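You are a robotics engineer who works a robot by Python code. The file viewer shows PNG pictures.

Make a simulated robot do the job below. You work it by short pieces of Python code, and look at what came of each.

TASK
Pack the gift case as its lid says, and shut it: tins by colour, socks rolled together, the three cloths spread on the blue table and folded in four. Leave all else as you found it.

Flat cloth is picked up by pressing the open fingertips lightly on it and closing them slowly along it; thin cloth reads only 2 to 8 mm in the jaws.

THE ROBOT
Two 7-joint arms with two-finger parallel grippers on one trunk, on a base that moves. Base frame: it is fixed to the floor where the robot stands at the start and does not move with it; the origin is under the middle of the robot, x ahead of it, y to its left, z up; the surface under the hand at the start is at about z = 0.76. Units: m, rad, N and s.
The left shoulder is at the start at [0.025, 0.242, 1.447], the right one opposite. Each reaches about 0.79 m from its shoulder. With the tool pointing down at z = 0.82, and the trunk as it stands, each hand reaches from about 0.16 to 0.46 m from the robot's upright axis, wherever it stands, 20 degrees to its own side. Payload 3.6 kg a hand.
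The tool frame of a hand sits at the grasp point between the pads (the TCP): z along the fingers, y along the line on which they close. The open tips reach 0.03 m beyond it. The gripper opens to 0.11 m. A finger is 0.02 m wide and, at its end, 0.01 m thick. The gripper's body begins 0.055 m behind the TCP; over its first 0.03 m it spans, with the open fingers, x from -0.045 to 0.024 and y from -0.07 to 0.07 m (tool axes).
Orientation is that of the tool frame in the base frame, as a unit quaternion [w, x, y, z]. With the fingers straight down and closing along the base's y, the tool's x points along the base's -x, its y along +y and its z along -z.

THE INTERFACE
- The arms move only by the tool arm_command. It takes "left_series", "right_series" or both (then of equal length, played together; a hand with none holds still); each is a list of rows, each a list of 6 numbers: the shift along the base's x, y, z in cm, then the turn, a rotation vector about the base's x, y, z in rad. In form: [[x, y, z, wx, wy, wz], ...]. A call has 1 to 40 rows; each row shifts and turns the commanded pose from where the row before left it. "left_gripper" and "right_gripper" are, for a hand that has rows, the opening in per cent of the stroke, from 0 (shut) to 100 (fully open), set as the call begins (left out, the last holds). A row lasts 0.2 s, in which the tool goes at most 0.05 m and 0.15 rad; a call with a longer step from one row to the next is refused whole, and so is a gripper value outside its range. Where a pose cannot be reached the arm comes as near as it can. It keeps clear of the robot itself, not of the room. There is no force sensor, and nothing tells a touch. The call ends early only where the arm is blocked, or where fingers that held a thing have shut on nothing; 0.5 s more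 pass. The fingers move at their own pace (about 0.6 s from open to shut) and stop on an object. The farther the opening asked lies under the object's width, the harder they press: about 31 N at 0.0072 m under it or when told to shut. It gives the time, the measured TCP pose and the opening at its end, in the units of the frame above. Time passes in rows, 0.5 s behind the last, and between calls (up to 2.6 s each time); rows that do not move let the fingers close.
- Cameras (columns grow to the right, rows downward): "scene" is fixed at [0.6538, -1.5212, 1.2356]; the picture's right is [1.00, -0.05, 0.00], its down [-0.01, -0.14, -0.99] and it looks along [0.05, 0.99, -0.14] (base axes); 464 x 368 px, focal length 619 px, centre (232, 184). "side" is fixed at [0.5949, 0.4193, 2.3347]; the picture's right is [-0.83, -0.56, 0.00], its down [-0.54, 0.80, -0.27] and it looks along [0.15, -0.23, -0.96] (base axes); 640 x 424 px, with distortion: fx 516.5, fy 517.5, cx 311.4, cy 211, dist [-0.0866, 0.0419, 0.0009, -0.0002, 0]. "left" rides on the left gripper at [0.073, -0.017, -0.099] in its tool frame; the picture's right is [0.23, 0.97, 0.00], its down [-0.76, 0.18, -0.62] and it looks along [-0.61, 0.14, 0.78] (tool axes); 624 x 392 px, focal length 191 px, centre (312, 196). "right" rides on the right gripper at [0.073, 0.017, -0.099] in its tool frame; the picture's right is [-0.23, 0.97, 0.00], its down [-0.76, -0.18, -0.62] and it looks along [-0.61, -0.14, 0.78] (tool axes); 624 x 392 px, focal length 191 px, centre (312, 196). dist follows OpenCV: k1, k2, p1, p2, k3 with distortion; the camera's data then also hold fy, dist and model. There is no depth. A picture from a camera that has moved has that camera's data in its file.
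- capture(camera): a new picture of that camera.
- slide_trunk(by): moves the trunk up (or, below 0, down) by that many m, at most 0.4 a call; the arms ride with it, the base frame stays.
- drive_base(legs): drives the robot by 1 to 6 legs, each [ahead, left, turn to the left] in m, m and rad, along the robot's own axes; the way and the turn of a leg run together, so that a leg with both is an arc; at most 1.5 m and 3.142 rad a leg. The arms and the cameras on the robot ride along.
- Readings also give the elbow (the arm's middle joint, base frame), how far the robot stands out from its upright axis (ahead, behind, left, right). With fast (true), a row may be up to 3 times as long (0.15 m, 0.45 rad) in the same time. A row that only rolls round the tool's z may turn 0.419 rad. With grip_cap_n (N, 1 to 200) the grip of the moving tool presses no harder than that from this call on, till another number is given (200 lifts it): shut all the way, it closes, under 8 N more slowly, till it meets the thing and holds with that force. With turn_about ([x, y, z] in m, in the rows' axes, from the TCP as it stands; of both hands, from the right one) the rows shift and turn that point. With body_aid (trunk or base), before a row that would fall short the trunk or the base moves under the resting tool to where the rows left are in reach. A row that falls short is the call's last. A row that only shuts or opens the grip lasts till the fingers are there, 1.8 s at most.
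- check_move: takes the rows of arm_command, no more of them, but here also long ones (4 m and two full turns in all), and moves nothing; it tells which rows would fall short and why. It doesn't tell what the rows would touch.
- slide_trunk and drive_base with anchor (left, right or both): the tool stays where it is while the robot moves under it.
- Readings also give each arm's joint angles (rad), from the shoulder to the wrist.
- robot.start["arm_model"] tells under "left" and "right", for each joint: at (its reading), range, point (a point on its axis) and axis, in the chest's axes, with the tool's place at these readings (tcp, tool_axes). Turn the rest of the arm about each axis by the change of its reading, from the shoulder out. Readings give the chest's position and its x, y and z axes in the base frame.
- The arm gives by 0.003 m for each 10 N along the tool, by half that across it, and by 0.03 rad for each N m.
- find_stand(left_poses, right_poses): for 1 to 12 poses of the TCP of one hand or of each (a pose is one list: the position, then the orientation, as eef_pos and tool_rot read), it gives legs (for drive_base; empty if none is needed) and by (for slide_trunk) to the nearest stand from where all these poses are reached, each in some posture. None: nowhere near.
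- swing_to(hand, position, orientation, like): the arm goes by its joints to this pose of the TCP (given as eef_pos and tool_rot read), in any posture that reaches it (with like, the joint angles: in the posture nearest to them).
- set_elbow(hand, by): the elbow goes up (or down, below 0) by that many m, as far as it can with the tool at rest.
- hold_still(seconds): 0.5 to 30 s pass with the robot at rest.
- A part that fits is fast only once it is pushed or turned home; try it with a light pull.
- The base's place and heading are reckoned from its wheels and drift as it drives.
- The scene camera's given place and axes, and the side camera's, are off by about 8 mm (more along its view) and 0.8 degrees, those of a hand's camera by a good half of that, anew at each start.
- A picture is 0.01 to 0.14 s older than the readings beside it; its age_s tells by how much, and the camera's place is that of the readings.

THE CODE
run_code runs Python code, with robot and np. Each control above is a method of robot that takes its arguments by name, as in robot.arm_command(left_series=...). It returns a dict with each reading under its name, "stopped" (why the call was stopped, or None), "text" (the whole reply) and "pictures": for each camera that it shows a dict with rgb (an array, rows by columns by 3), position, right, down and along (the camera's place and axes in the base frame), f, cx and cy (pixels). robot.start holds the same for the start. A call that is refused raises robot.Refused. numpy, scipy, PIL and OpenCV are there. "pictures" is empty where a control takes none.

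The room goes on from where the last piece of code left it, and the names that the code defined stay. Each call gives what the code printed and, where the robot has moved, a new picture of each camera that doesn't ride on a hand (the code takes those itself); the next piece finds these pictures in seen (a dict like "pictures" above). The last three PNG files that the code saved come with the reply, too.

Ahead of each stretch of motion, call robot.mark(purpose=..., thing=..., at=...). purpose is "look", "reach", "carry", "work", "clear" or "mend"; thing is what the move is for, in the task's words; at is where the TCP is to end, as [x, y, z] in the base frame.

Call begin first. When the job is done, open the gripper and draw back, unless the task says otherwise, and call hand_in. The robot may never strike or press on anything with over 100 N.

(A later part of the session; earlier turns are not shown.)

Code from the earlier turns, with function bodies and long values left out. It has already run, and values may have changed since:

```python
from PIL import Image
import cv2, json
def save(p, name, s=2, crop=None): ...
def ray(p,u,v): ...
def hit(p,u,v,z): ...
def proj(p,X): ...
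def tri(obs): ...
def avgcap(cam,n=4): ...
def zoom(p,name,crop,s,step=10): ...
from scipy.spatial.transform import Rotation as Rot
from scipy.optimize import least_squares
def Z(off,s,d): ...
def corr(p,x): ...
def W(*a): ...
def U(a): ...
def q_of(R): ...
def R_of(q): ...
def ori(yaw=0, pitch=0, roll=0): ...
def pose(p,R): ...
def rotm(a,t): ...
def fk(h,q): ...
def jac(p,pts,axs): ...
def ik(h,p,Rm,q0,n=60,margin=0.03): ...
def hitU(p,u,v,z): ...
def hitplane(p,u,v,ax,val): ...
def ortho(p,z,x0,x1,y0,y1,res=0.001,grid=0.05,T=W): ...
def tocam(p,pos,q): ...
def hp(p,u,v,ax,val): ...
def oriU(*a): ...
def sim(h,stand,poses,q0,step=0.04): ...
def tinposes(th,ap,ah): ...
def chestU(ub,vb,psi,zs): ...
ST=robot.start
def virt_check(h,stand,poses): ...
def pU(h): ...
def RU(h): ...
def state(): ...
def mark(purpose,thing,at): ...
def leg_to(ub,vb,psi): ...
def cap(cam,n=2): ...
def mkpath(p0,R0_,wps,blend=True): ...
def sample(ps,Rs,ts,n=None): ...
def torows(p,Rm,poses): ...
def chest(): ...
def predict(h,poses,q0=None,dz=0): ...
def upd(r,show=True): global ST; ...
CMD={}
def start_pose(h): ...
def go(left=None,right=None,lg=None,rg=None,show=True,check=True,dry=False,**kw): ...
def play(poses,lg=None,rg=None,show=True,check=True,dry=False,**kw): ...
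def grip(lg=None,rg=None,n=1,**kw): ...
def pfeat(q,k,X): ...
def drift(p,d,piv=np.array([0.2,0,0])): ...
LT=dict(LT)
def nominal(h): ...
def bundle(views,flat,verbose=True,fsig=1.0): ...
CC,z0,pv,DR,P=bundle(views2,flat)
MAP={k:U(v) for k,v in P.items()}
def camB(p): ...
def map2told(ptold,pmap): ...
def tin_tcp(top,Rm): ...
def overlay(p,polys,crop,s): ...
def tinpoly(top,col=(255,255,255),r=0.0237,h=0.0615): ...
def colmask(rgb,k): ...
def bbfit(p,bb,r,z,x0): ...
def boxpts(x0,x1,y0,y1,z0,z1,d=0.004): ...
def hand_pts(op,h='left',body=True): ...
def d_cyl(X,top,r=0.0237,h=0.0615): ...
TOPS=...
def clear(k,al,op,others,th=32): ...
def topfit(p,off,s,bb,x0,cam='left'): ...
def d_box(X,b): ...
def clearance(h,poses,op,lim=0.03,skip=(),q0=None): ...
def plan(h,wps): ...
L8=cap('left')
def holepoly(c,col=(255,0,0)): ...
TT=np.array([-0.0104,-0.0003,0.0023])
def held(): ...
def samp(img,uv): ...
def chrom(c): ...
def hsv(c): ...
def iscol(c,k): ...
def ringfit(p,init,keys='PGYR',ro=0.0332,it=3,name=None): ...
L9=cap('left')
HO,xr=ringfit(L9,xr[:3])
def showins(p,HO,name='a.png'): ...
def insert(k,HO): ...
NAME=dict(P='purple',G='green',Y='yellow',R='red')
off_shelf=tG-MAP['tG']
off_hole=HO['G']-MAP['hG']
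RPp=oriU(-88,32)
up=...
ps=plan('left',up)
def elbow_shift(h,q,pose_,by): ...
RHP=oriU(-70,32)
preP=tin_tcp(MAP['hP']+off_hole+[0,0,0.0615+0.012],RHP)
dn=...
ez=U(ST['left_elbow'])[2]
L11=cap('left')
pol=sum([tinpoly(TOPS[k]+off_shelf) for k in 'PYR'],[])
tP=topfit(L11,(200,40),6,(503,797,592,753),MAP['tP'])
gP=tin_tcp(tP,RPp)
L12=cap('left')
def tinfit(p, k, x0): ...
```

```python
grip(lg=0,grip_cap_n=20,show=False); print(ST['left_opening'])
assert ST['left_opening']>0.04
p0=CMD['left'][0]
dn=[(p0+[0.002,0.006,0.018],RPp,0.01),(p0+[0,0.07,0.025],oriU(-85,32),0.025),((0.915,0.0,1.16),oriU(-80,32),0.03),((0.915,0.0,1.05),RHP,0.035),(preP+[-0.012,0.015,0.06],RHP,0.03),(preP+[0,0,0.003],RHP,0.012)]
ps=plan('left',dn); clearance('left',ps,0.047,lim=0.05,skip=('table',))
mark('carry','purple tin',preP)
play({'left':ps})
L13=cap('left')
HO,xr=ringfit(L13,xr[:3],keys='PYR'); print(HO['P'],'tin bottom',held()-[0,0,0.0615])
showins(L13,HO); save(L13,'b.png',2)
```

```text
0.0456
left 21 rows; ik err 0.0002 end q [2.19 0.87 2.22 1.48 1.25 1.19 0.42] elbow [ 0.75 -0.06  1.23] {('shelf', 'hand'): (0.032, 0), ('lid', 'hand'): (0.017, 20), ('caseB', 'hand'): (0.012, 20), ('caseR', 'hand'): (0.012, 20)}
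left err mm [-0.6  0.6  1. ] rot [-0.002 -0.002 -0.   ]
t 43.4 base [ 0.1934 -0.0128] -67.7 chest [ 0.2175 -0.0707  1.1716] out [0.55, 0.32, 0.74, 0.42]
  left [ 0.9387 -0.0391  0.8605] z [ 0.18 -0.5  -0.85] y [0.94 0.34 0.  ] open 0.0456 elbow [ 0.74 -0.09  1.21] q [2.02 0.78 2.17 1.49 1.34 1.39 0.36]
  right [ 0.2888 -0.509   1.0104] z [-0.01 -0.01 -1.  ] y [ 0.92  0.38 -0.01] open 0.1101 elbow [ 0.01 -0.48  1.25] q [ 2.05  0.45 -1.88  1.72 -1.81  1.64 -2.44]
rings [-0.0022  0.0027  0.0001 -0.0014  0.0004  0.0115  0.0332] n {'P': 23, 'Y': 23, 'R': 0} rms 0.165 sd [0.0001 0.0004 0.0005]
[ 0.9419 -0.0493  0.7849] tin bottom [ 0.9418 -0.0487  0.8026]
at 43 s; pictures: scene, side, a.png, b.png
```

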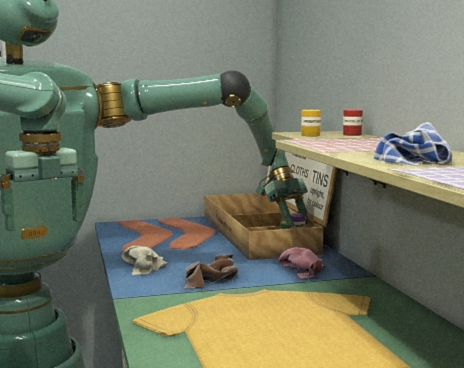

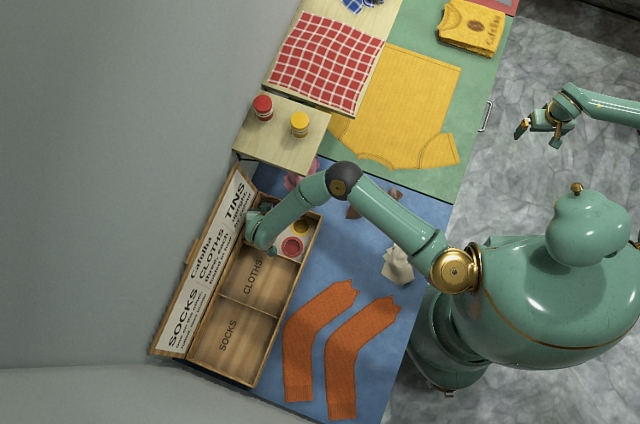

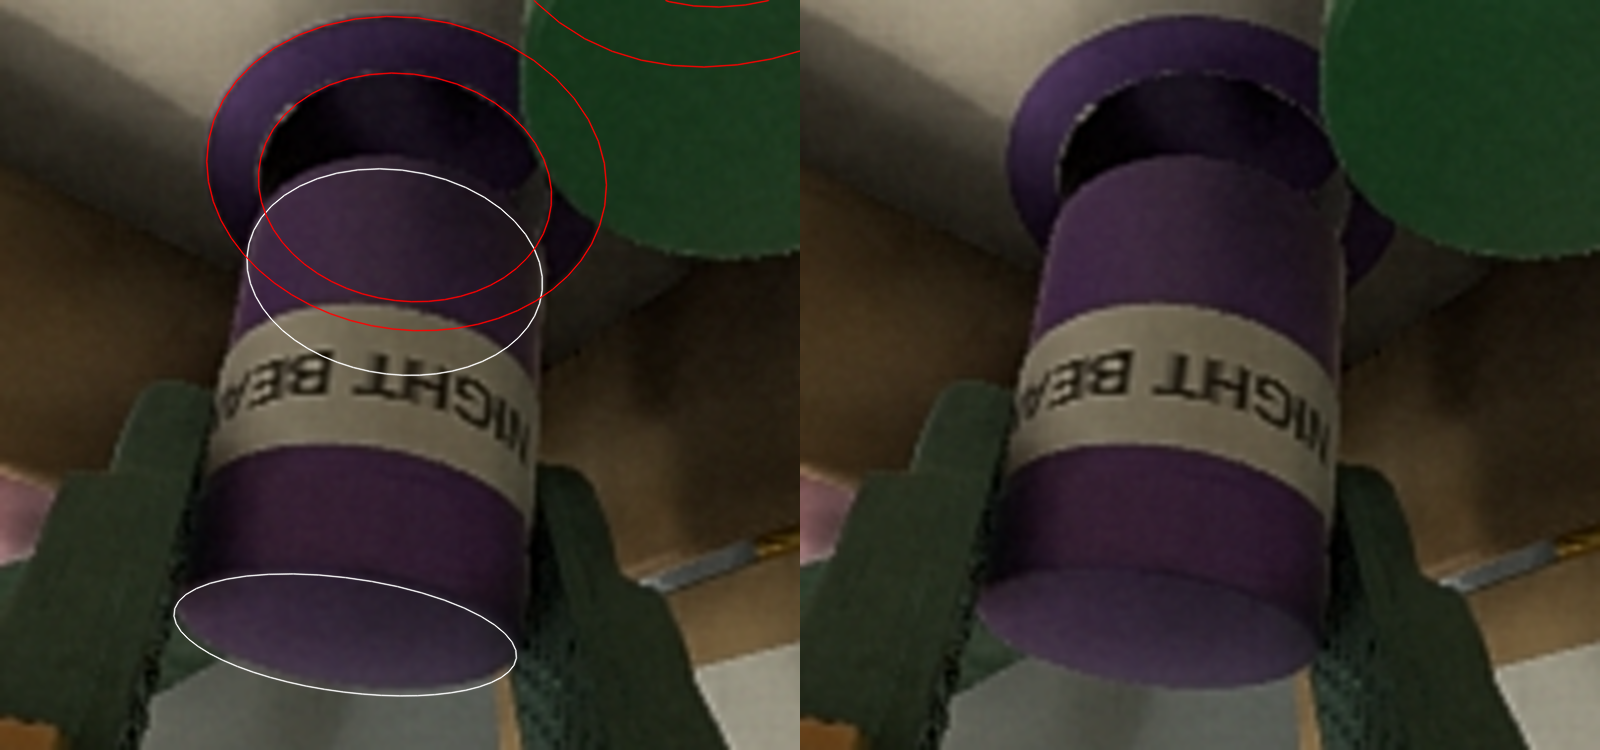

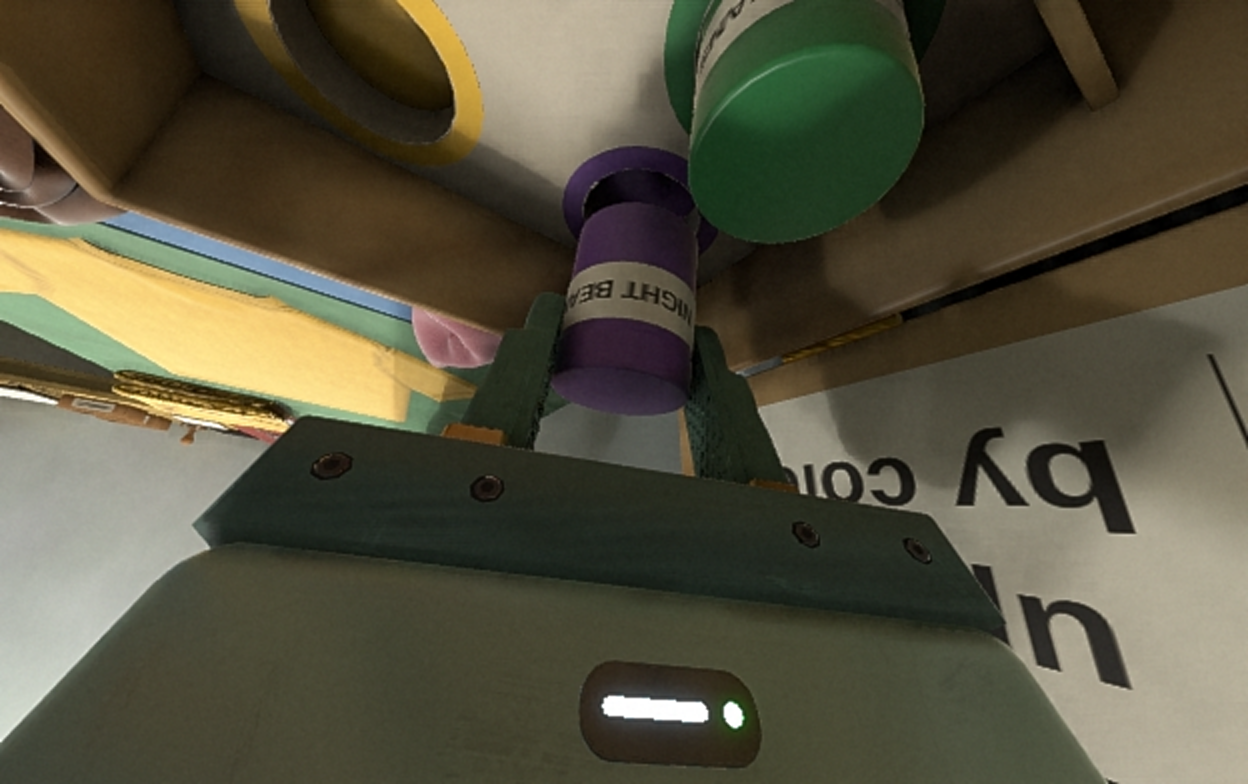

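```python
LTc=corr(LT,CC['left']); UP0=np.array([-np.sin(np.radians(32)),0,-np.cos(np.radians(32))])
def tincurves(x,hs):
    Rr=Rot.from_rotvec([x[4],x[3],0]); up=Rr.apply(UP0); e1=Rr.apply([0,1,0]); e2=np.cross(e1,up)
    if e2[0]<0: e2=-e2
    out=[]
    for (h,r),(a0,a1) in zip(hs,[(125,235),(-65,55),(-65,55),(-65,55)]):
        a=np.radians(np.linspace(a0,a1,24)); out.append(x[:3]-h*up+r*(np.cos(a)[:,None]*e2+np.sin(a)[:,None]*e1))
    return out,up
def edgeobs(p,curves,w):
    obs=[]
    for c in curves:
        uv=proj(LTc,c); t=np.gradient(uv,axis=0); n=np.stack([-t[:,1],t[:,0]],1); n/=np.linalg.norm(n,axis=1)[:,None]; e=[]
        for a,b in zip(uv,n):
            s=np.linspace(-w,w,int(w*8)+1); col=samp(p['rgb'],a+s[:,None]*b); g_=np.linalg.norm(col[4:]-col[:-4],axis=1); j=np.argmax(g_)
            ww=np.maximum(g_-0.6*g_[j],0)*(np.abs(np.arange(len(g_))-j)<5); e.append(a+b*(ww@s[2:-2])/ww.sum())
        obs.append((np.array(e),n))
    return obs
def fit_held(p,x0,hs,fit_h=False):
    x=np.array(x0,float); hs=np.array(hs,float)
    for w in(4,2.5,2):
        obs=edgeobs(p,tincurves(x,hs)[0],w)
        def res(y):
            cs=tincurves(x,y.reshape(-1,2))[0] if fit_h else tincurves(y,hs)[0]
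            r=np.concatenate([((proj(LTc,c)-e)*n).sum(1)/0.3 for c,(e,n) in zip(cs,obs)])
            return np.r_[r,(y-hs.ravel())/0.002] if fit_h else np.r_[r,y[3]/0.02,y[4]/0.005]
        s=least_squares(res,hs.ravel() if fit_h else x,loss='soft_l1',x_scale=0.001)
        if fit_h: hs=s.x.reshape(-1,2)
        else: x=s.x
    print('fit',x,'rms',(np.median(np.abs(s.fun))*0.3).round(2)); return x,hs
HS0=[(0,0.0235),(0.0205,0.0235),(0.041,0.0235),(0.0615,0.0232)]
_,HS=fit_held(L9,np.r_[TT,0,0],HS0,True); print(HS)
for Lx in(L8,L9,L13): xh,_=fit_held(Lx,np.r_[TT,0,0],HS)
def bottom(xh): return pU('left')+RU('left')@(xh[:3]-0.0615*tincurves(xh,HS)[1])
print(bottom(xh),HO['P'],RU('left')@tincurves(xh,HS)[1])
```

```text
fit [-0.0104 -0.0003  0.0023  0.      0.    ] rms 0.17
[[0.0004 0.0231]
 [0.0232 0.0244]
 [0.0372 0.0235]
 [0.0626 0.0228]]
fit [-0.0103 -0.0002  0.0019  0.0003  0.0054] rms 0.23
fit [-0.0106  0.0001  0.0031 -0.0168  0.0296] rms 0.32
fit [-0.0084 -0.0002  0.001   0.0065  0.0066] rms 0.18
[ 0.9407 -0.0463  0.8026] [ 0.9419 -0.0493  0.7849] [ 0.0052 -0.0023  1.    ]
at 43 s; pictures: none, as the robot has not moved
```

```python
def drawfit(p,x,hs,crop=(260,85,365,215),s=7):
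    im=zoom(p,None,crop,s).copy()
    for c in tincurves(x,hs)[0]:
        for u,v in (proj(LTc,c)-crop[:2])*s-0.5: cv2.circle(im,(int(round(u)),int(round(v))),1,(255,0,0),-1)
    return im
HS0=[(0,0.0235),(0.0185,0.0237),(0.0395,0.0237),(0.0615,0.0234)]
Image.fromarray(np.hstack([drawfit(L9,np.r_[TT,0,0],HS0),drawfit(L13,xh,HS)])).save('a.png')
```

```text
at 43 s; pictures: a.png
```

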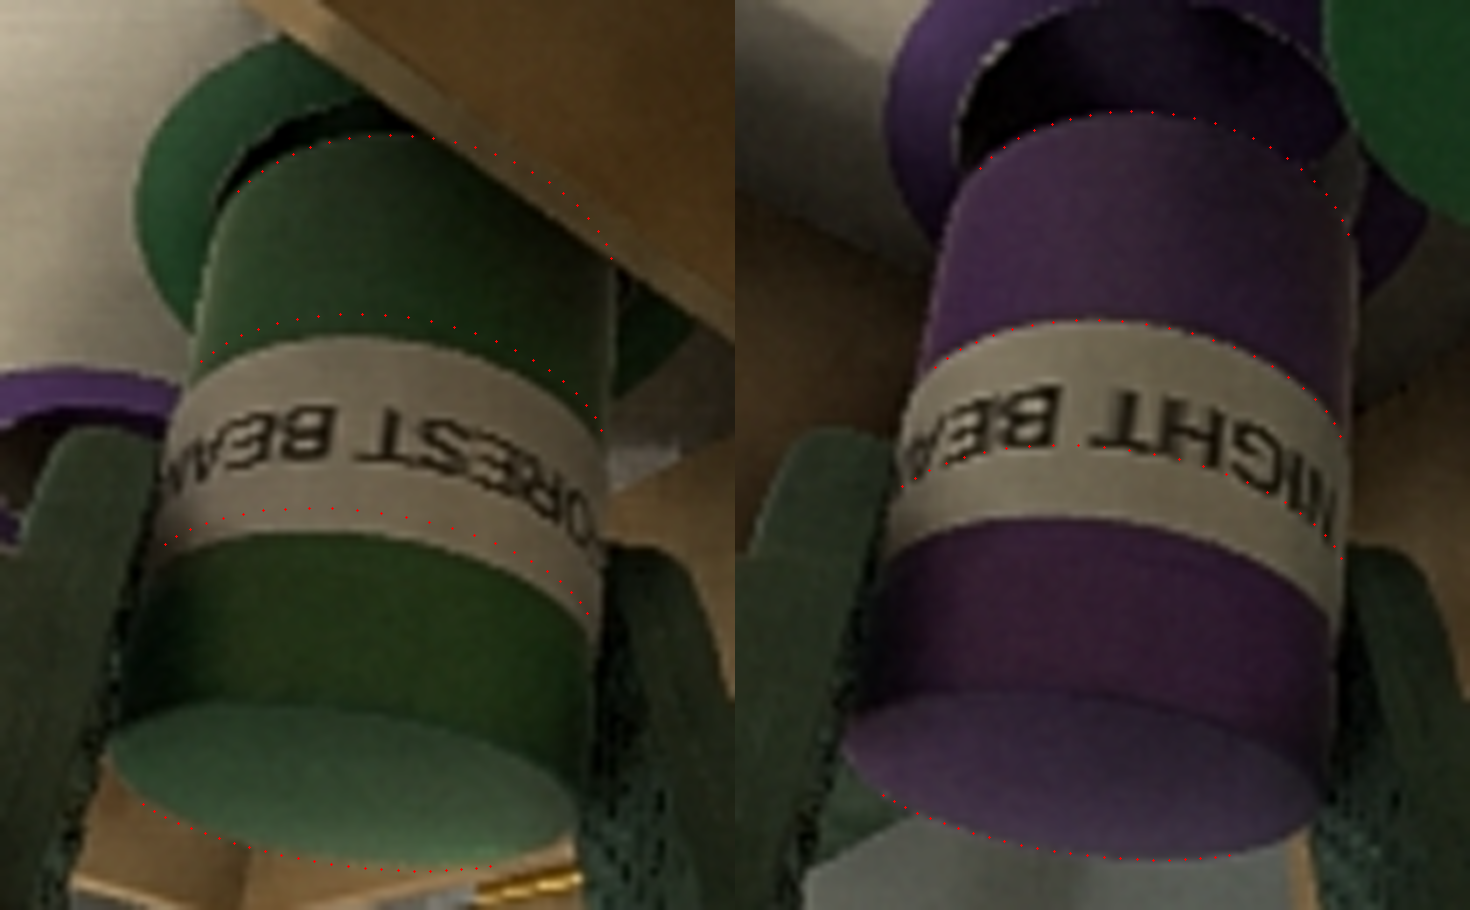

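```python
HS0=[(0,0.023),(0.016,0.0235),(0.037,0.0235),(0.0615,0.0234)]
_,HS=fit_held(L8,np.r_[TT,0,0],HS0,True); print(HS)
xh,_=fit_held(L8,np.r_[TT,0,0],HS)
xh,_=fit_held(L13,np.r_[TT+[0.001,0,-0.0005],0,0],HS)
print(bottom(xh),HO['P'],RU('left')@tincurves(xh,HS)[1])
Image.fromarray(np.hstack([drawfit(L8,np.r_[TT,0,0],HS),drawfit(L13,xh,HS)])).save('a.png')
```

```text
fit [-0.0104 -0.0003  0.0023  0.      0.    ] rms 0.14
[[0.0055 0.0398]
 [0.0162 0.0237]
 [0.0369 0.0237]
 [0.0614 0.0237]]
fit [-0.0102 -0.0002  0.0019 -0.0026  0.0028] rms 0.14
fit [-0.0088 -0.0001  0.0023  0.0109  0.0033] rms 0.15
[ 0.9413 -0.0469  0.8017] [ 0.9419 -0.0493  0.7849] [ 0.004  -0.0074  1.    ]
at 43 s; pictures: a.png
```

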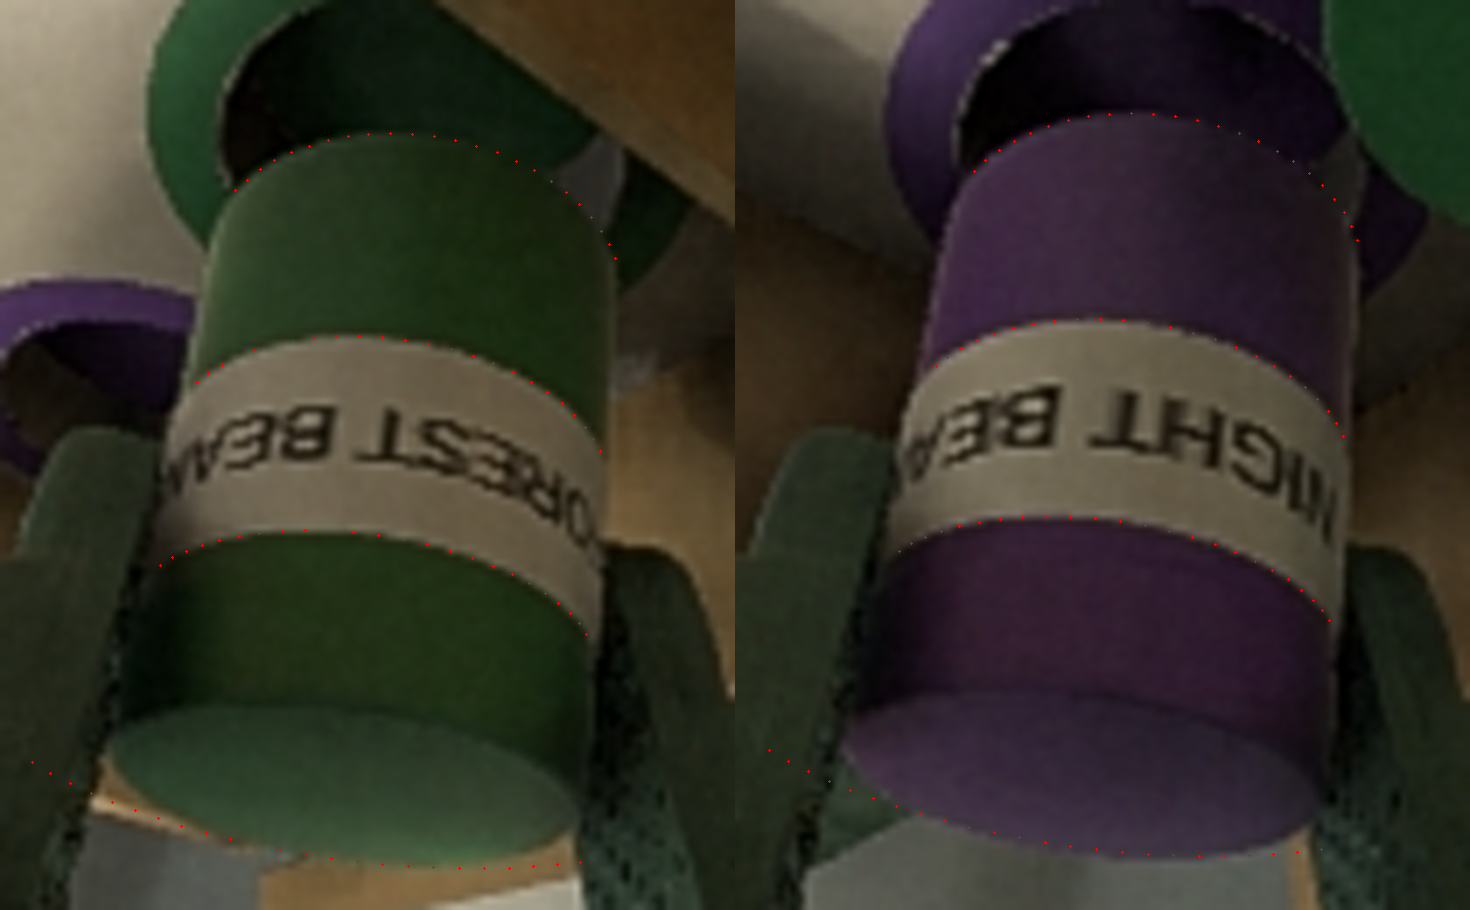

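```python
HS[0]=(0.0004,0.0231)
xg,_=fit_held(L8,np.r_[TT,0,0],HS); xh,_=fit_held(L13,xh,HS)
print(bottom(xh),HO['P'])
def insert(k,HO,xh):
    b=bottom(xh); d=HO[k]-b; c=CMD['left'][0]; e0=pU('left')-c
    mark('carry',NAME[k]+' tin',c+d-[0,0,0.0175])
    go(left=[(c+d+[0,0,0.004],None,0.005),(c+d-[0,0,0.005],None,0.003)],show=False)
    e=pU('left')-CMD['left'][0]; print('err at entry',e*1000,'before',e0*1000)
    p=cap('left'); x2,_=fit_held(p,xh,HS)
    if e[2]-e0[2]>0.0012 or np.linalg.norm(x2[:3]-xh[:3])>0.002: return False
    go(left=[(c+d-[0,0,0.0172],None,0.006)],show=False); print('err seated',(pU('left')-CMD['left'][0])*1000)
    return True
print(insert('P',HO,xh))
L14=cap('left'); showins(L14,HO)
```

```text
fit [-0.0103 -0.0002  0.0021 -0.0016  0.0039] rms 0.13
fit [-0.0083 -0.0003  0.0011  0.0015  0.0041] rms 0.14
[ 0.9409 -0.0465  0.8025] [ 0.9419 -0.0493  0.7849]
err at entry [-0.7197 -0.8356  2.6995] before [-0.5628  0.6394  1.0309]
fit [-0.0083 -0.0002  0.0009 -0.0087  0.0033] rms 0.18
False
at 45 s; pictures: scene, side, a.png
```

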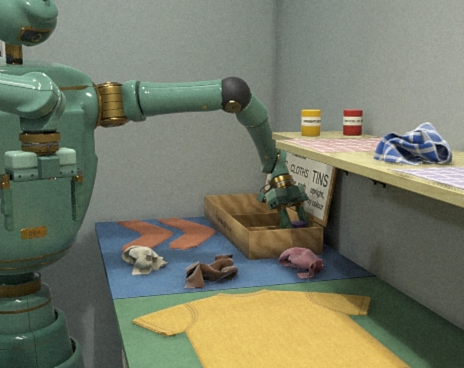

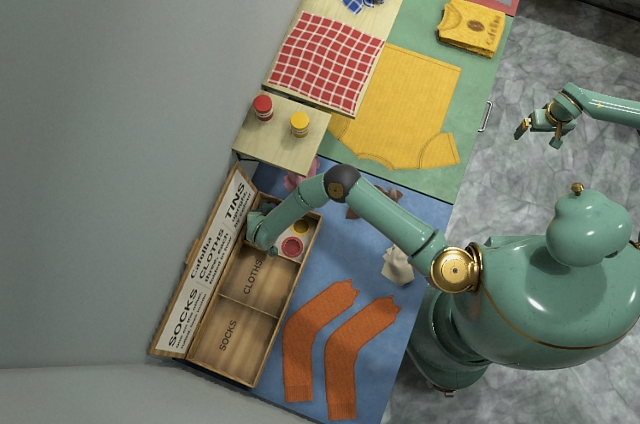

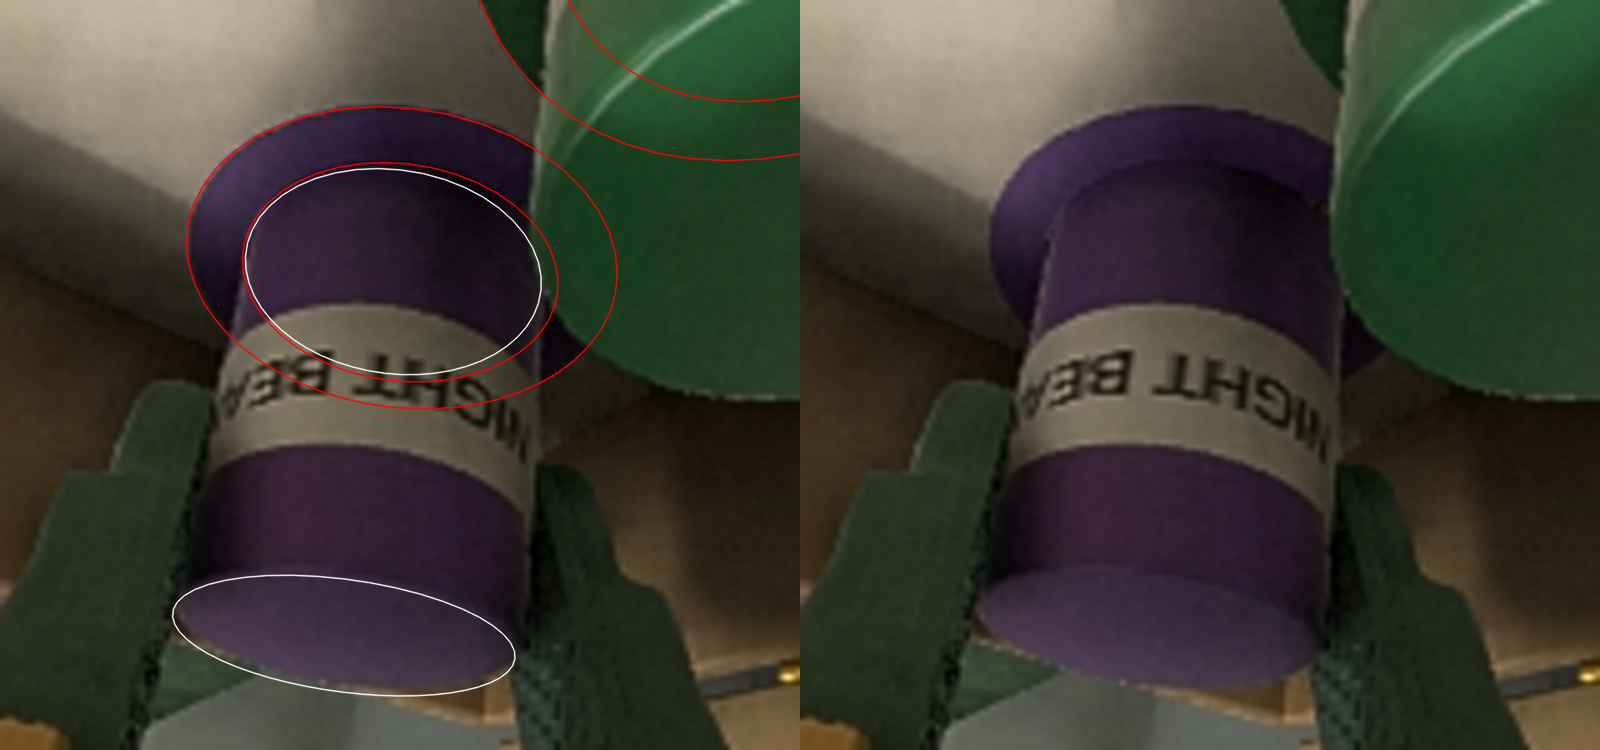

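```python
L14=cap('left',6)
HO2,xr2=ringfit(L14,xr[:3],keys='PY'); x2,_=fit_held(L14,xh,HS); print(HO2['P'],bottom(x2),RU('left')@tincurves(x2,HS)[1])
print(Rot.from_matrix(RU('left')@CMD['left'][1].T).as_rotvec()); state()
a=L14['rgb'].astype(float)/255
zoom({'rgb':(np.clip(a*2,0,1)**0.8*255).astype(np.uint8)},'a.png',(265,80,375,160),12); save(L14,'b.png',2)
clearance('left',[(pU('left'),RU('left'))],0.047,lim=0.05);
```

```text
rings [-0.0018  0.0023 -0.0006 -0.0012  0.0048  0.0115  0.0331] n {'P': 21, 'Y': 26} rms 0.205 sd [0.0002 0.0004 0.0005]
fit [-0.0083 -0.0002  0.0009 -0.0096  0.005 ] rms 0.17
[ 0.9423 -0.0498  0.7839] [ 0.942  -0.0514  0.7817] [-0.0027  0.0141  0.9999]
[-0.0036 -0.0034  0.0018]
t 45.0 base [ 0.1934 -0.0128] -67.7 chest [ 0.2167 -0.0714  1.1716] out [0.55, 0.32, 0.74, 0.42]
  left [ 0.9395 -0.0434  0.8395] z [ 0.19 -0.5  -0.85] y [0.94 0.34 0.  ] open 0.0456 elbow [ 0.75 -0.09  1.2 ] q [1.96 0.8  2.24 1.44 1.37 1.36 0.36]
  right [ 0.2881 -0.5092  1.0103] z [-0.01 -0.01 -1.  ] y [ 0.92  0.38 -0.01] open 0.1101 elbow [ 0.01 -0.48  1.25] q [ 2.05  0.45 -1.88  1.72 -1.81  1.64 -2.44]
left 1 rows; ik err 0.0 end q [1.95 0.8  2.24 1.44 1.37 1.36 0.36] elbow [ 0.75 -0.09  1.2 ] {('shelf', 'arm'): (0.023, 0), ('table', 'hand'): (0.05, 0), ('caseB', 'hand'): (0.011, 0), ('caseR', 'hand'): (0.008, 0), ('lid', 'hand'): (0.012, 0)}
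at 45 s; pictures: a.png, b.png
```

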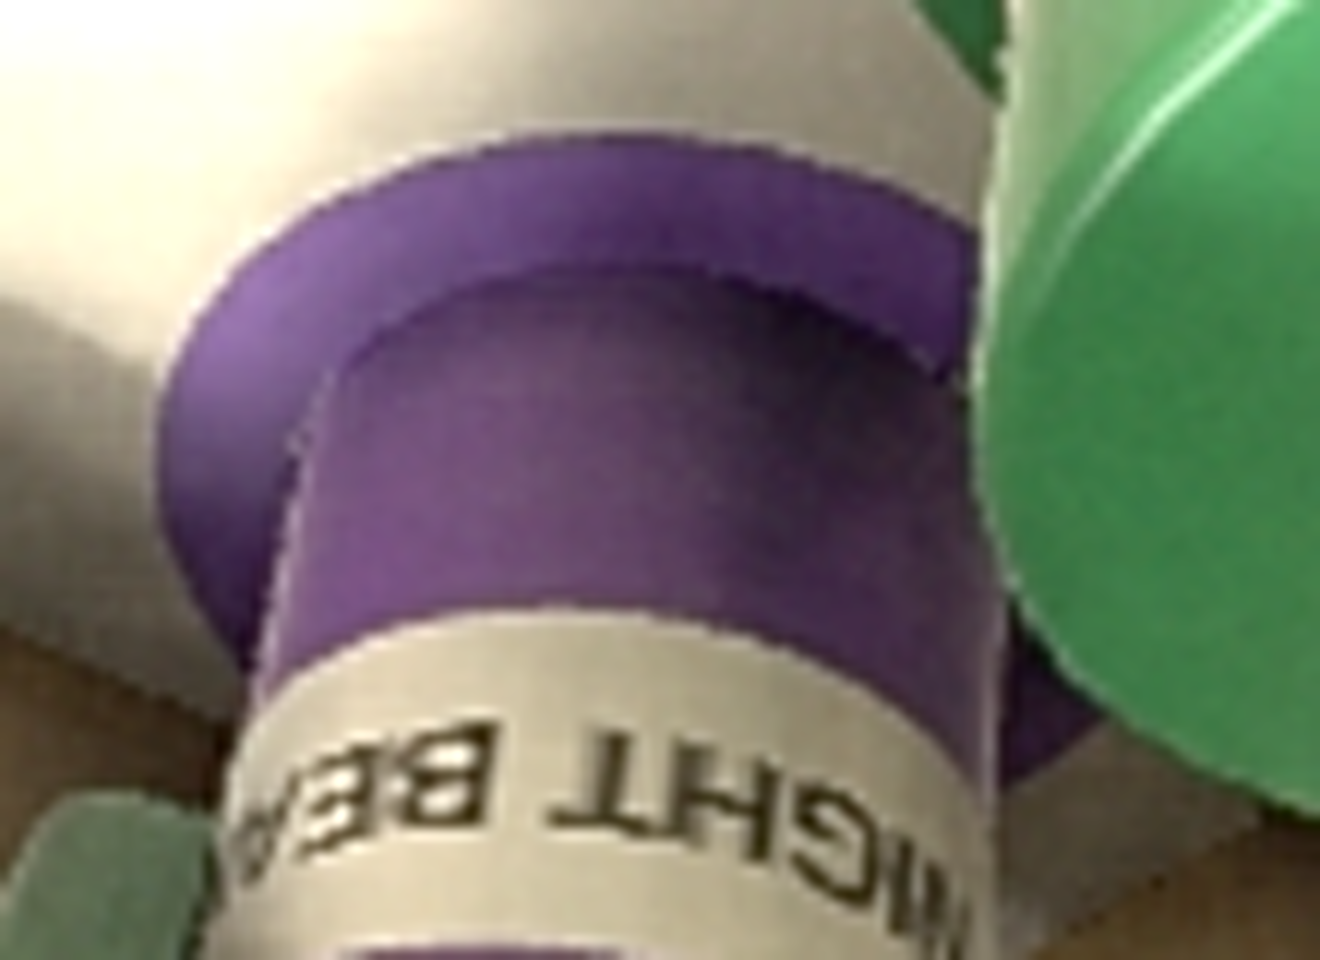

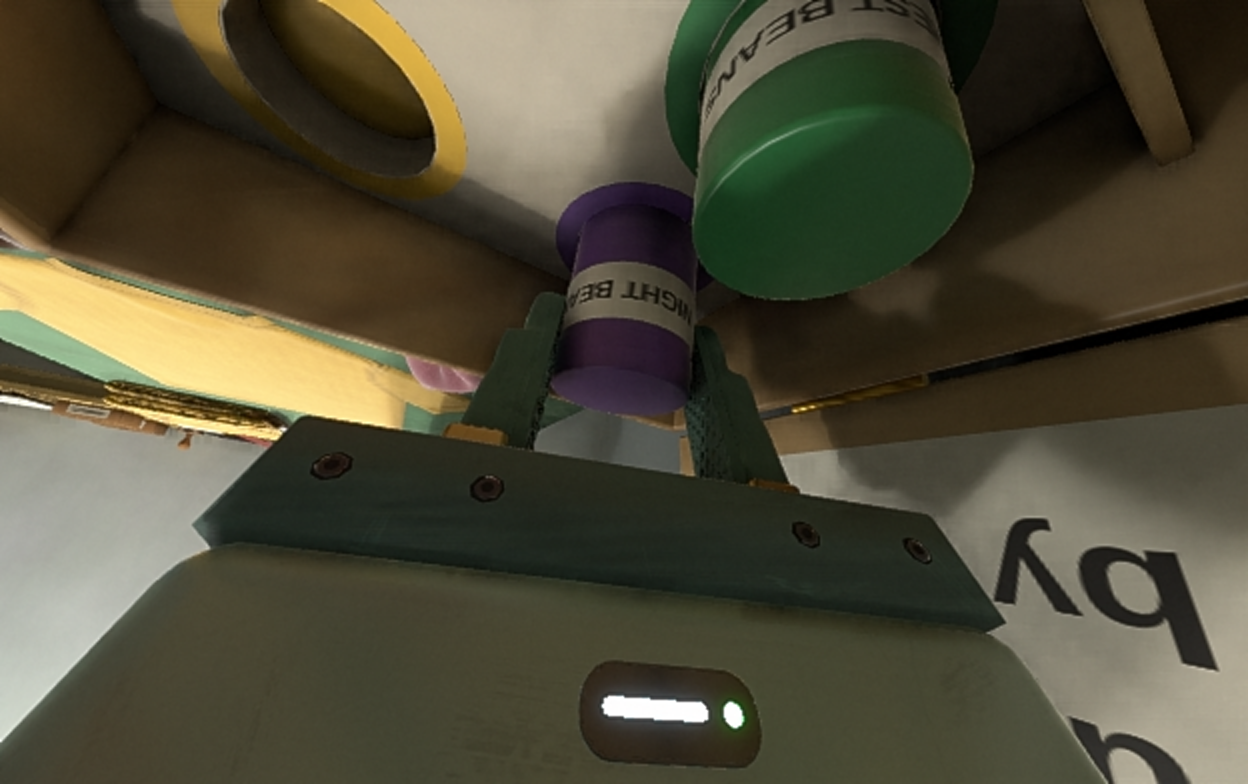

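```python
c=CMD['left'][0]
mark('carry','purple tin',c+[0,0.002,-0.013])
go(left=[(c+[-0.0003,0.0012,0.004],None,0.004),(c+[-0.0003,0.0022,0.002],None,0.003),(c+[-0.0003,0.0022,-0.002],None,0.003)])
L15=cap('left',3)
HO2,xr2=ringfit(L15,xr[:3],keys='PY'); x2,_=fit_held(L15,xh,HS); print(HO2['P'],bottom(x2),RU('left')@tincurves(x2,HS)[1])
showins(L15,HO2)
```

```text
left err mm [-0.4  0.1  1. ] rot [-0.005 -0.002  0.001]
t 46.2 base [ 0.1934 -0.0128] -67.7 chest [ 0.2177 -0.0711  1.1723] out [0.55, 0.32, 0.74, 0.42]
  left [ 0.9394 -0.0402  0.8358] z [ 0.18 -0.5  -0.85] y [0.94 0.34 0.  ] open 0.0456 elbow [ 0.75 -0.09  1.2 ] q [1.96 0.82 2.25 1.44 1.36 1.34 0.36]
  right [ 0.2892 -0.5088  1.0099] z [-0.01 -0.01 -1.  ] y [ 0.92  0.38 -0.01] open 0.1101 elbow [ 0.01 -0.48  1.25] q [ 2.05  0.45 -1.88  1.71 -1.81  1.64 -2.44]
rings [-0.0021  0.0023 -0.0005 -0.0011  0.0048  0.0108  0.0331] n {'P': 18, 'Y': 31} rms 0.22 sd [0.0002 0.0004 0.0004]
fit [-0.0061 -0.0007 -0.0021 -0.0356  0.0048] rms 0.87
[ 0.942  -0.0498  0.784 ] [ 0.9408 -0.0467  0.7794] [-0.0104  0.0398  0.9992]
at 46 s; pictures: scene, side, a.png
```

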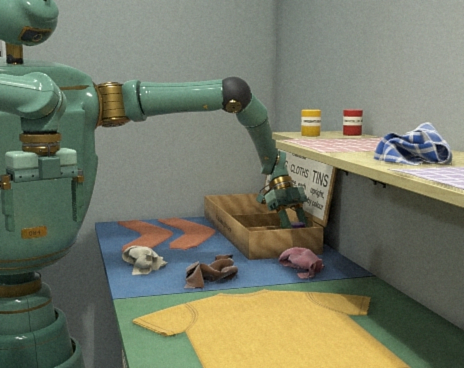

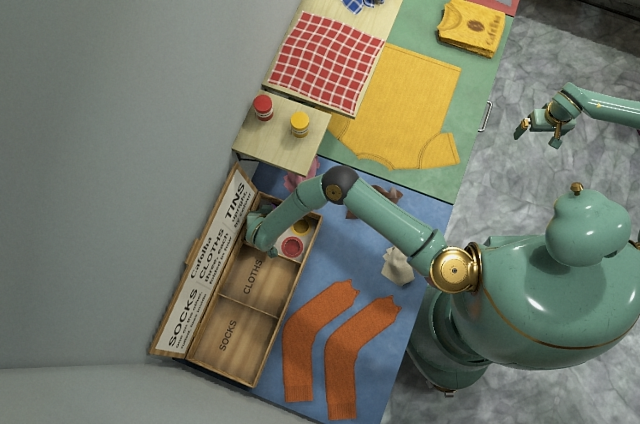

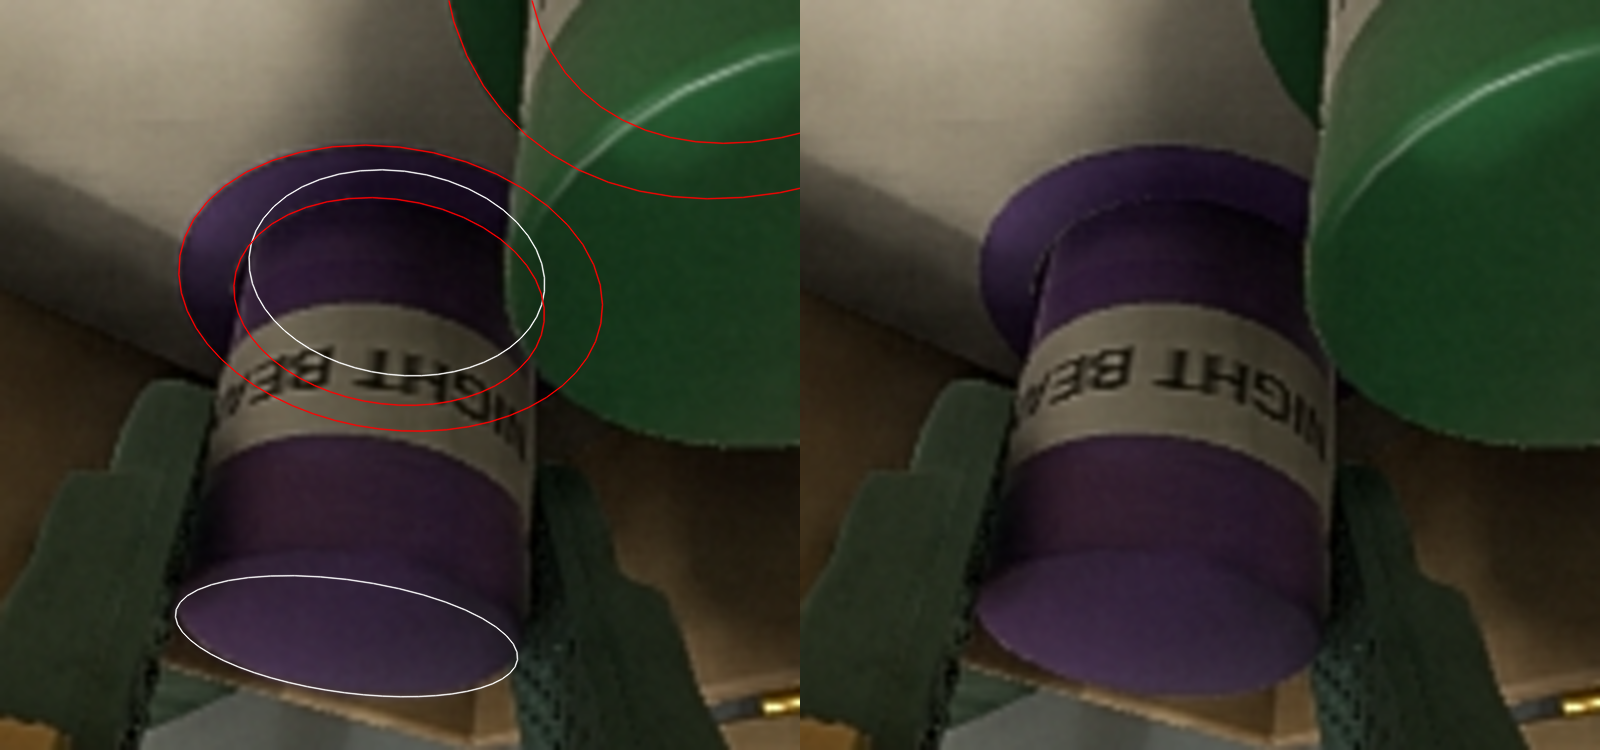

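```python
def fit_held2(p,x0,use=(0,1,2)):
    x=np.array(x0,float)
    for w in(2.5,2,2):
        obs=edgeobs(p,tincurves(x,HS)[0],w)
        def res(y):
            cs=tincurves(y,HS)[0]
            return np.r_[np.concatenate([((proj(LTc,cs[i])-obs[i][0])*obs[i][1]).sum(1)/0.3 for i in use]),y[3]/0.2,y[4]/0.005]
        s=least_squares(res,x,loss='soft_l1',x_scale=0.001); x=s.x
    print('fit',x,'rms',(np.median(np.abs(s.fun))*0.3).round(2)); return x
x2=fit_held2(L15,[-0.007,-0.0002,0.0,-0.1,0.004]); print(HO2['P'],bottom(x2),RU('left')@tincurves(x2,HS)[1])
x1=fit_held2(L14,xh)
Image.fromarray(drawfit(L15,x2,HS)).save('a.png')
```

```text
fit [-0.0074 -0.0003  0.0003 -0.0805  0.0012] rms 0.17
[ 0.942  -0.0498  0.784 ] [ 0.9431 -0.0513  0.7783] [-0.0288  0.0809  0.9963]
fit [-0.0082 -0.0002  0.0008 -0.005   0.0032] rms 0.17
at 46 s; pictures: a.png
```

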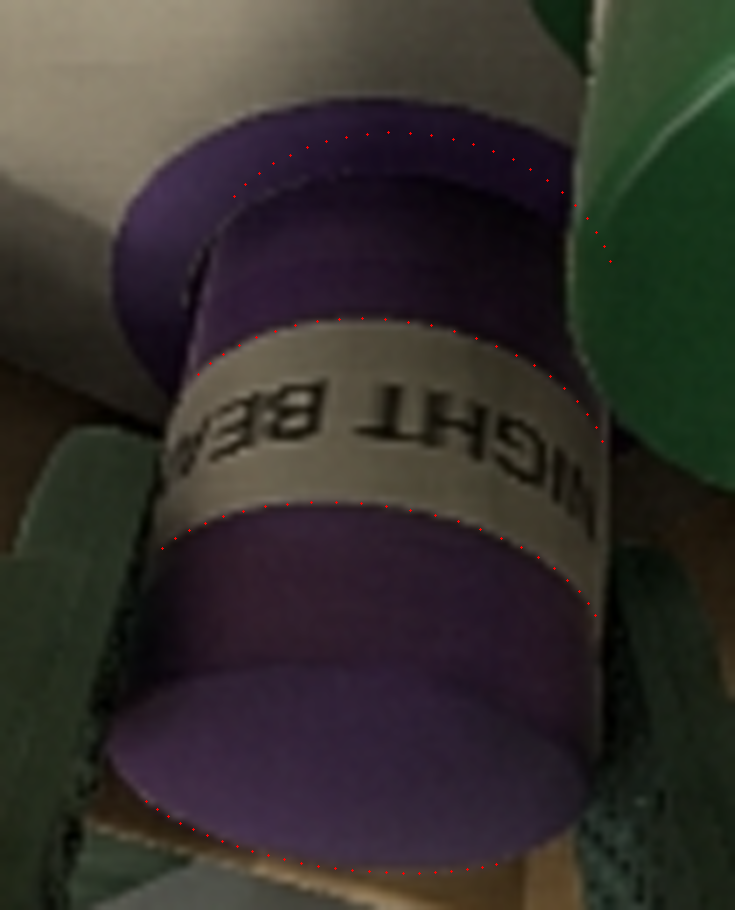

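```python
upv=RU('left')@tincurves(x2,HS)[1]; ax=np.cross(upv,[0,0,1]); Rr=Rot.from_rotvec(ax*0.9).as_matrix()
b=bottom(x2); c,Rc_=CMD['left']; b2=np.r_[(HO2['P'][:2]*0.7+b[:2]*0.3),b[2]]
c1=b2+Rr@(c-b); R1=Rr@Rc_; print(c1-c)
clearance('left',[(c1-[0,0,0.012],R1)],0.057,lim=0.03)
go(left=[(c1,R1,0.003,2),(c1-[0,0,0.005],R1,0.003)])
L16=cap('left',3); x3=fit_held2(L16,x2); print(bottom(x3),RU('left')@tincurves(x3,HS)[1])
showins(L16,HO2)
```

```text
[ 0.0007 -0.003   0.0007]
left 1 rows; ik err 0.0 end q [1.9  0.78 2.27 1.4  1.37 1.29 0.45] elbow [ 0.74 -0.1   1.18] {('shelf', 'arm'): (0.01, 0), ('caseB', 'hand'): (0.005, 0), ('caseR', 'hand'): (0.008, 0), ('lid', 'hand'): (0.009, 0)}
left err mm [-0.   0.1  0.9] rot [ 0.001 -0.001  0.002]
t 47.3 base [ 0.1934 -0.0128] -67.7 chest [ 0.2172 -0.0712  1.1724] out [0.55, 0.32, 0.74, 0.42]
  left [ 0.9405 -0.0433  0.8314] z [ 0.16 -0.43 -0.89] y [0.94 0.34 0.  ] open 0.0456 elbow [ 0.74 -0.1   1.19] q [1.92 0.77 2.24 1.42 1.36 1.3  0.45]
  right [ 0.2887 -0.5089  1.01  ] z [-0.01 -0.01 -1.  ] y [ 0.92  0.38 -0.01] open 0.1101 elbow [ 0.01 -0.48  1.25] q [ 2.05  0.45 -1.88  1.71 -1.81  1.64 -2.44]
fit [-0.0073 -0.0004  0.0005 -0.102  -0.0048] rms 0.12
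[ 0.9433 -0.051   0.7728] [-0.0138  0.0208  0.9997]
at 47 s; pictures: scene, side, a.png
```

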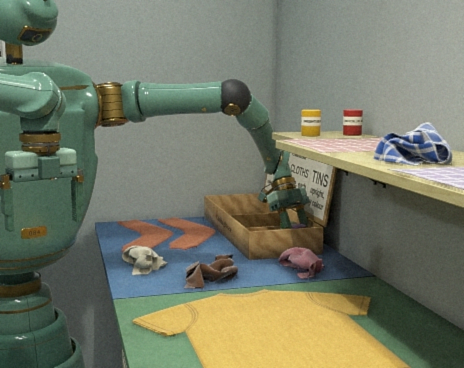

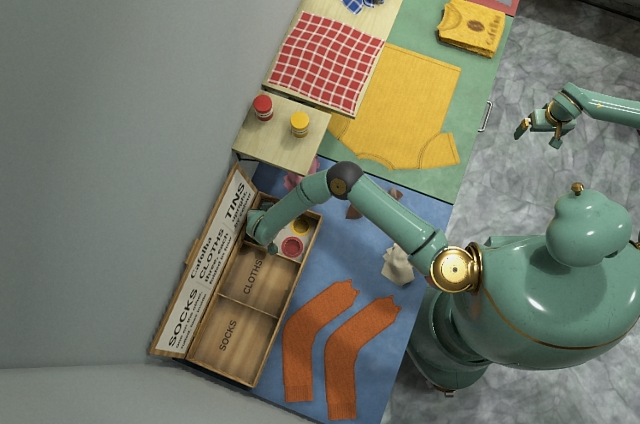

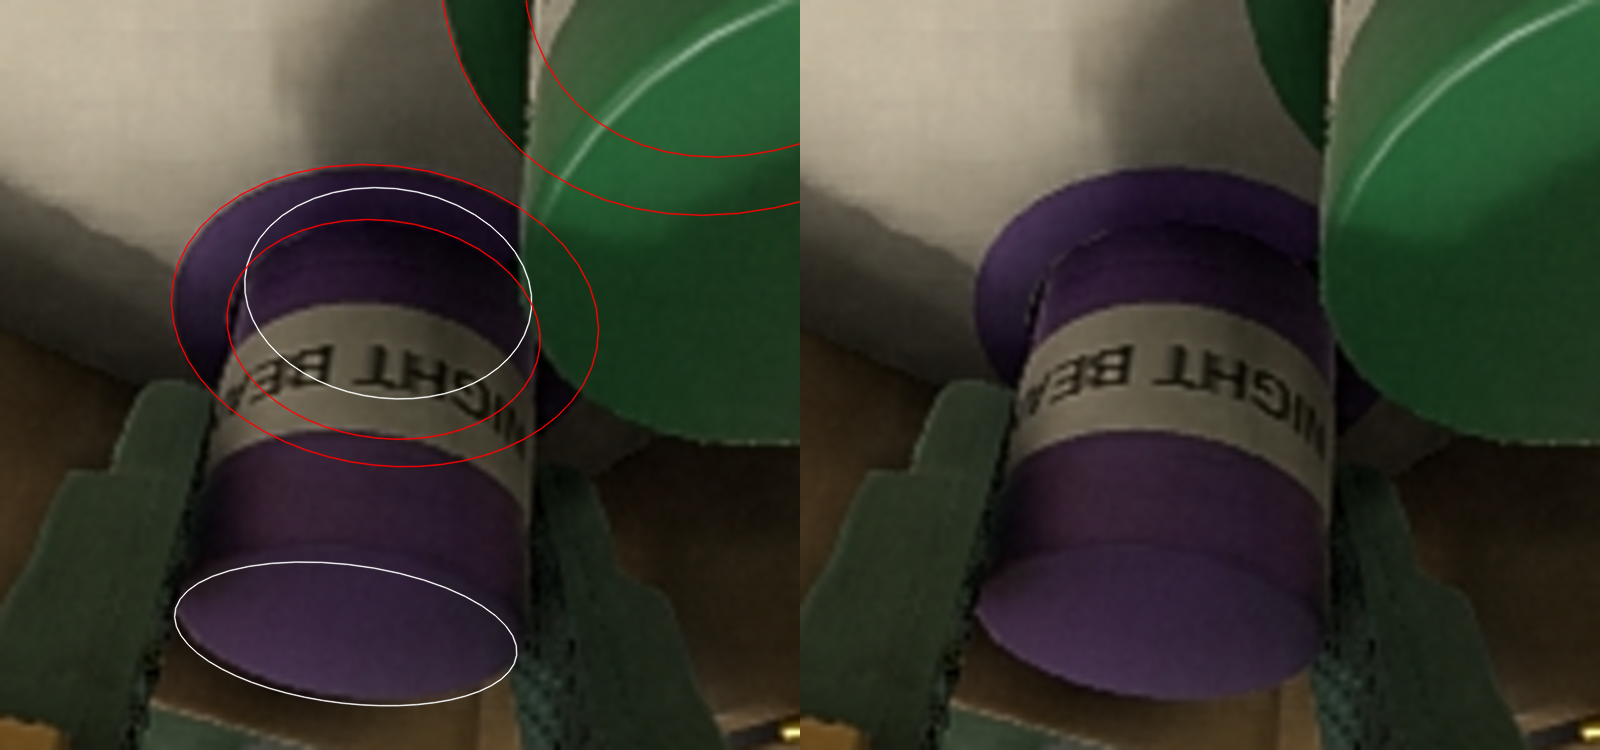

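```python
c=CMD['left'][0]
go(left=[(c-[0,0,0.0055],None,0.003)],show=False); print((pU('left')-CMD['left'][0])*1000)
mark('clear','purple tin',c+[-0.005,0.012,0.04])
grip(lg=0.056,show=False)
p0=CMD['left'][0]
go(left=[(p0+[-0.003,0.008,0.04],None,0.012)],show=False)
RY=oriU(-70,32); tY0=TOPS['Y']+[0.002,0.0,-0.003]; gY=tin_tcp(tY0,RY)
up=[((0.91,0.0,0.98),oriU(-70,32),0.035),((0.90,0.0,1.17),RY,0.04),((0.89,-0.08,1.225),RY,0.035),(gY-0.055*RY[:,2]+[0,0,0.005],RY,0.025)]
ps=plan('left',up); o=clearance('left',ps,0.08,lim=0.04)
for al in(-80,-90,-95):
    RHY=oriU(al,32); e=tin_tcp(MAP['hY']+[0,0,0.0435],RHY); clearance('left',[(e,RHY)],0.056,lim=0.02,q0=o[0][1])
mark('reach','yellow tin',gY)
play({'left':ps},lg=0.08)
L17=cap('left')
Image.fromarray(overlay(corr(L17,CC['left']),tinpoly(tY0),(240,70,400,240),6)).save('a.png')
```

```text
[-0.2365  0.1317  1.0873]
left 16 rows; ik err 0.0 end q [2.37 0.09 1.51 1.57 0.82 2.02 0.78] elbow [ 0.59 -0.2   1.35] {('caseB', 'hand'): (0.03, 0), ('lid', 'hand'): (0.013, 0)}
left 1 rows; ik err 0.0 end q [ 2.08  0.78  2.27  1.79  1.37  1.32 -0.05] elbow [ 0.74 -0.09  1.22] {('caseF', 'hand'): (-0.001, 0), ('caseR', 'hand'): (0.013, 0)}
left 1 rows; ik err 0.0 end q [ 2.08  0.81  2.27  1.7   1.22  1.35 -0.1 ] elbow [ 0.74 -0.08  1.22] {('caseF', 'hand'): (0.003, 0), ('caseR', 'hand'): (0.019, 0)}
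left 1 rows; ik err 0.0 end q [ 2.07  0.82  2.27  1.66  1.15  1.36 -0.12] elbow [ 0.75 -0.08  1.22] {('caseF', 'hand'): (0.004, 0), ('caseR', 'hand'): (0.016, 0)}
left err mm [-0.8  0.1  1.1] rot [ 0.002 -0.001  0.007]
t 53.6 base [ 0.1934 -0.0128] -67.7 chest [ 0.2174 -0.0709  1.1715] out [0.55, 0.32, 0.64, 0.42]
  left [ 0.8922 -0.184   1.2105] z [ 0.19 -0.5  -0.85] y [0.94 0.35 0.  ] open 0.0795 elbow [ 0.59 -0.2   1.35] q [2.37 0.08 1.5  1.57 0.82 2.02 0.78]
  right [ 0.2884 -0.5088  1.0102] z [-0.01 -0.01 -1.  ] y [ 0.92  0.38 -0.01] open 0.1101 elbow [ 0.01 -0.48  1.25] q [ 2.05  0.45 -1.88  1.72 -1.81  1.64 -2.44]
at 54 s; pictures: scene, side, a.png
```

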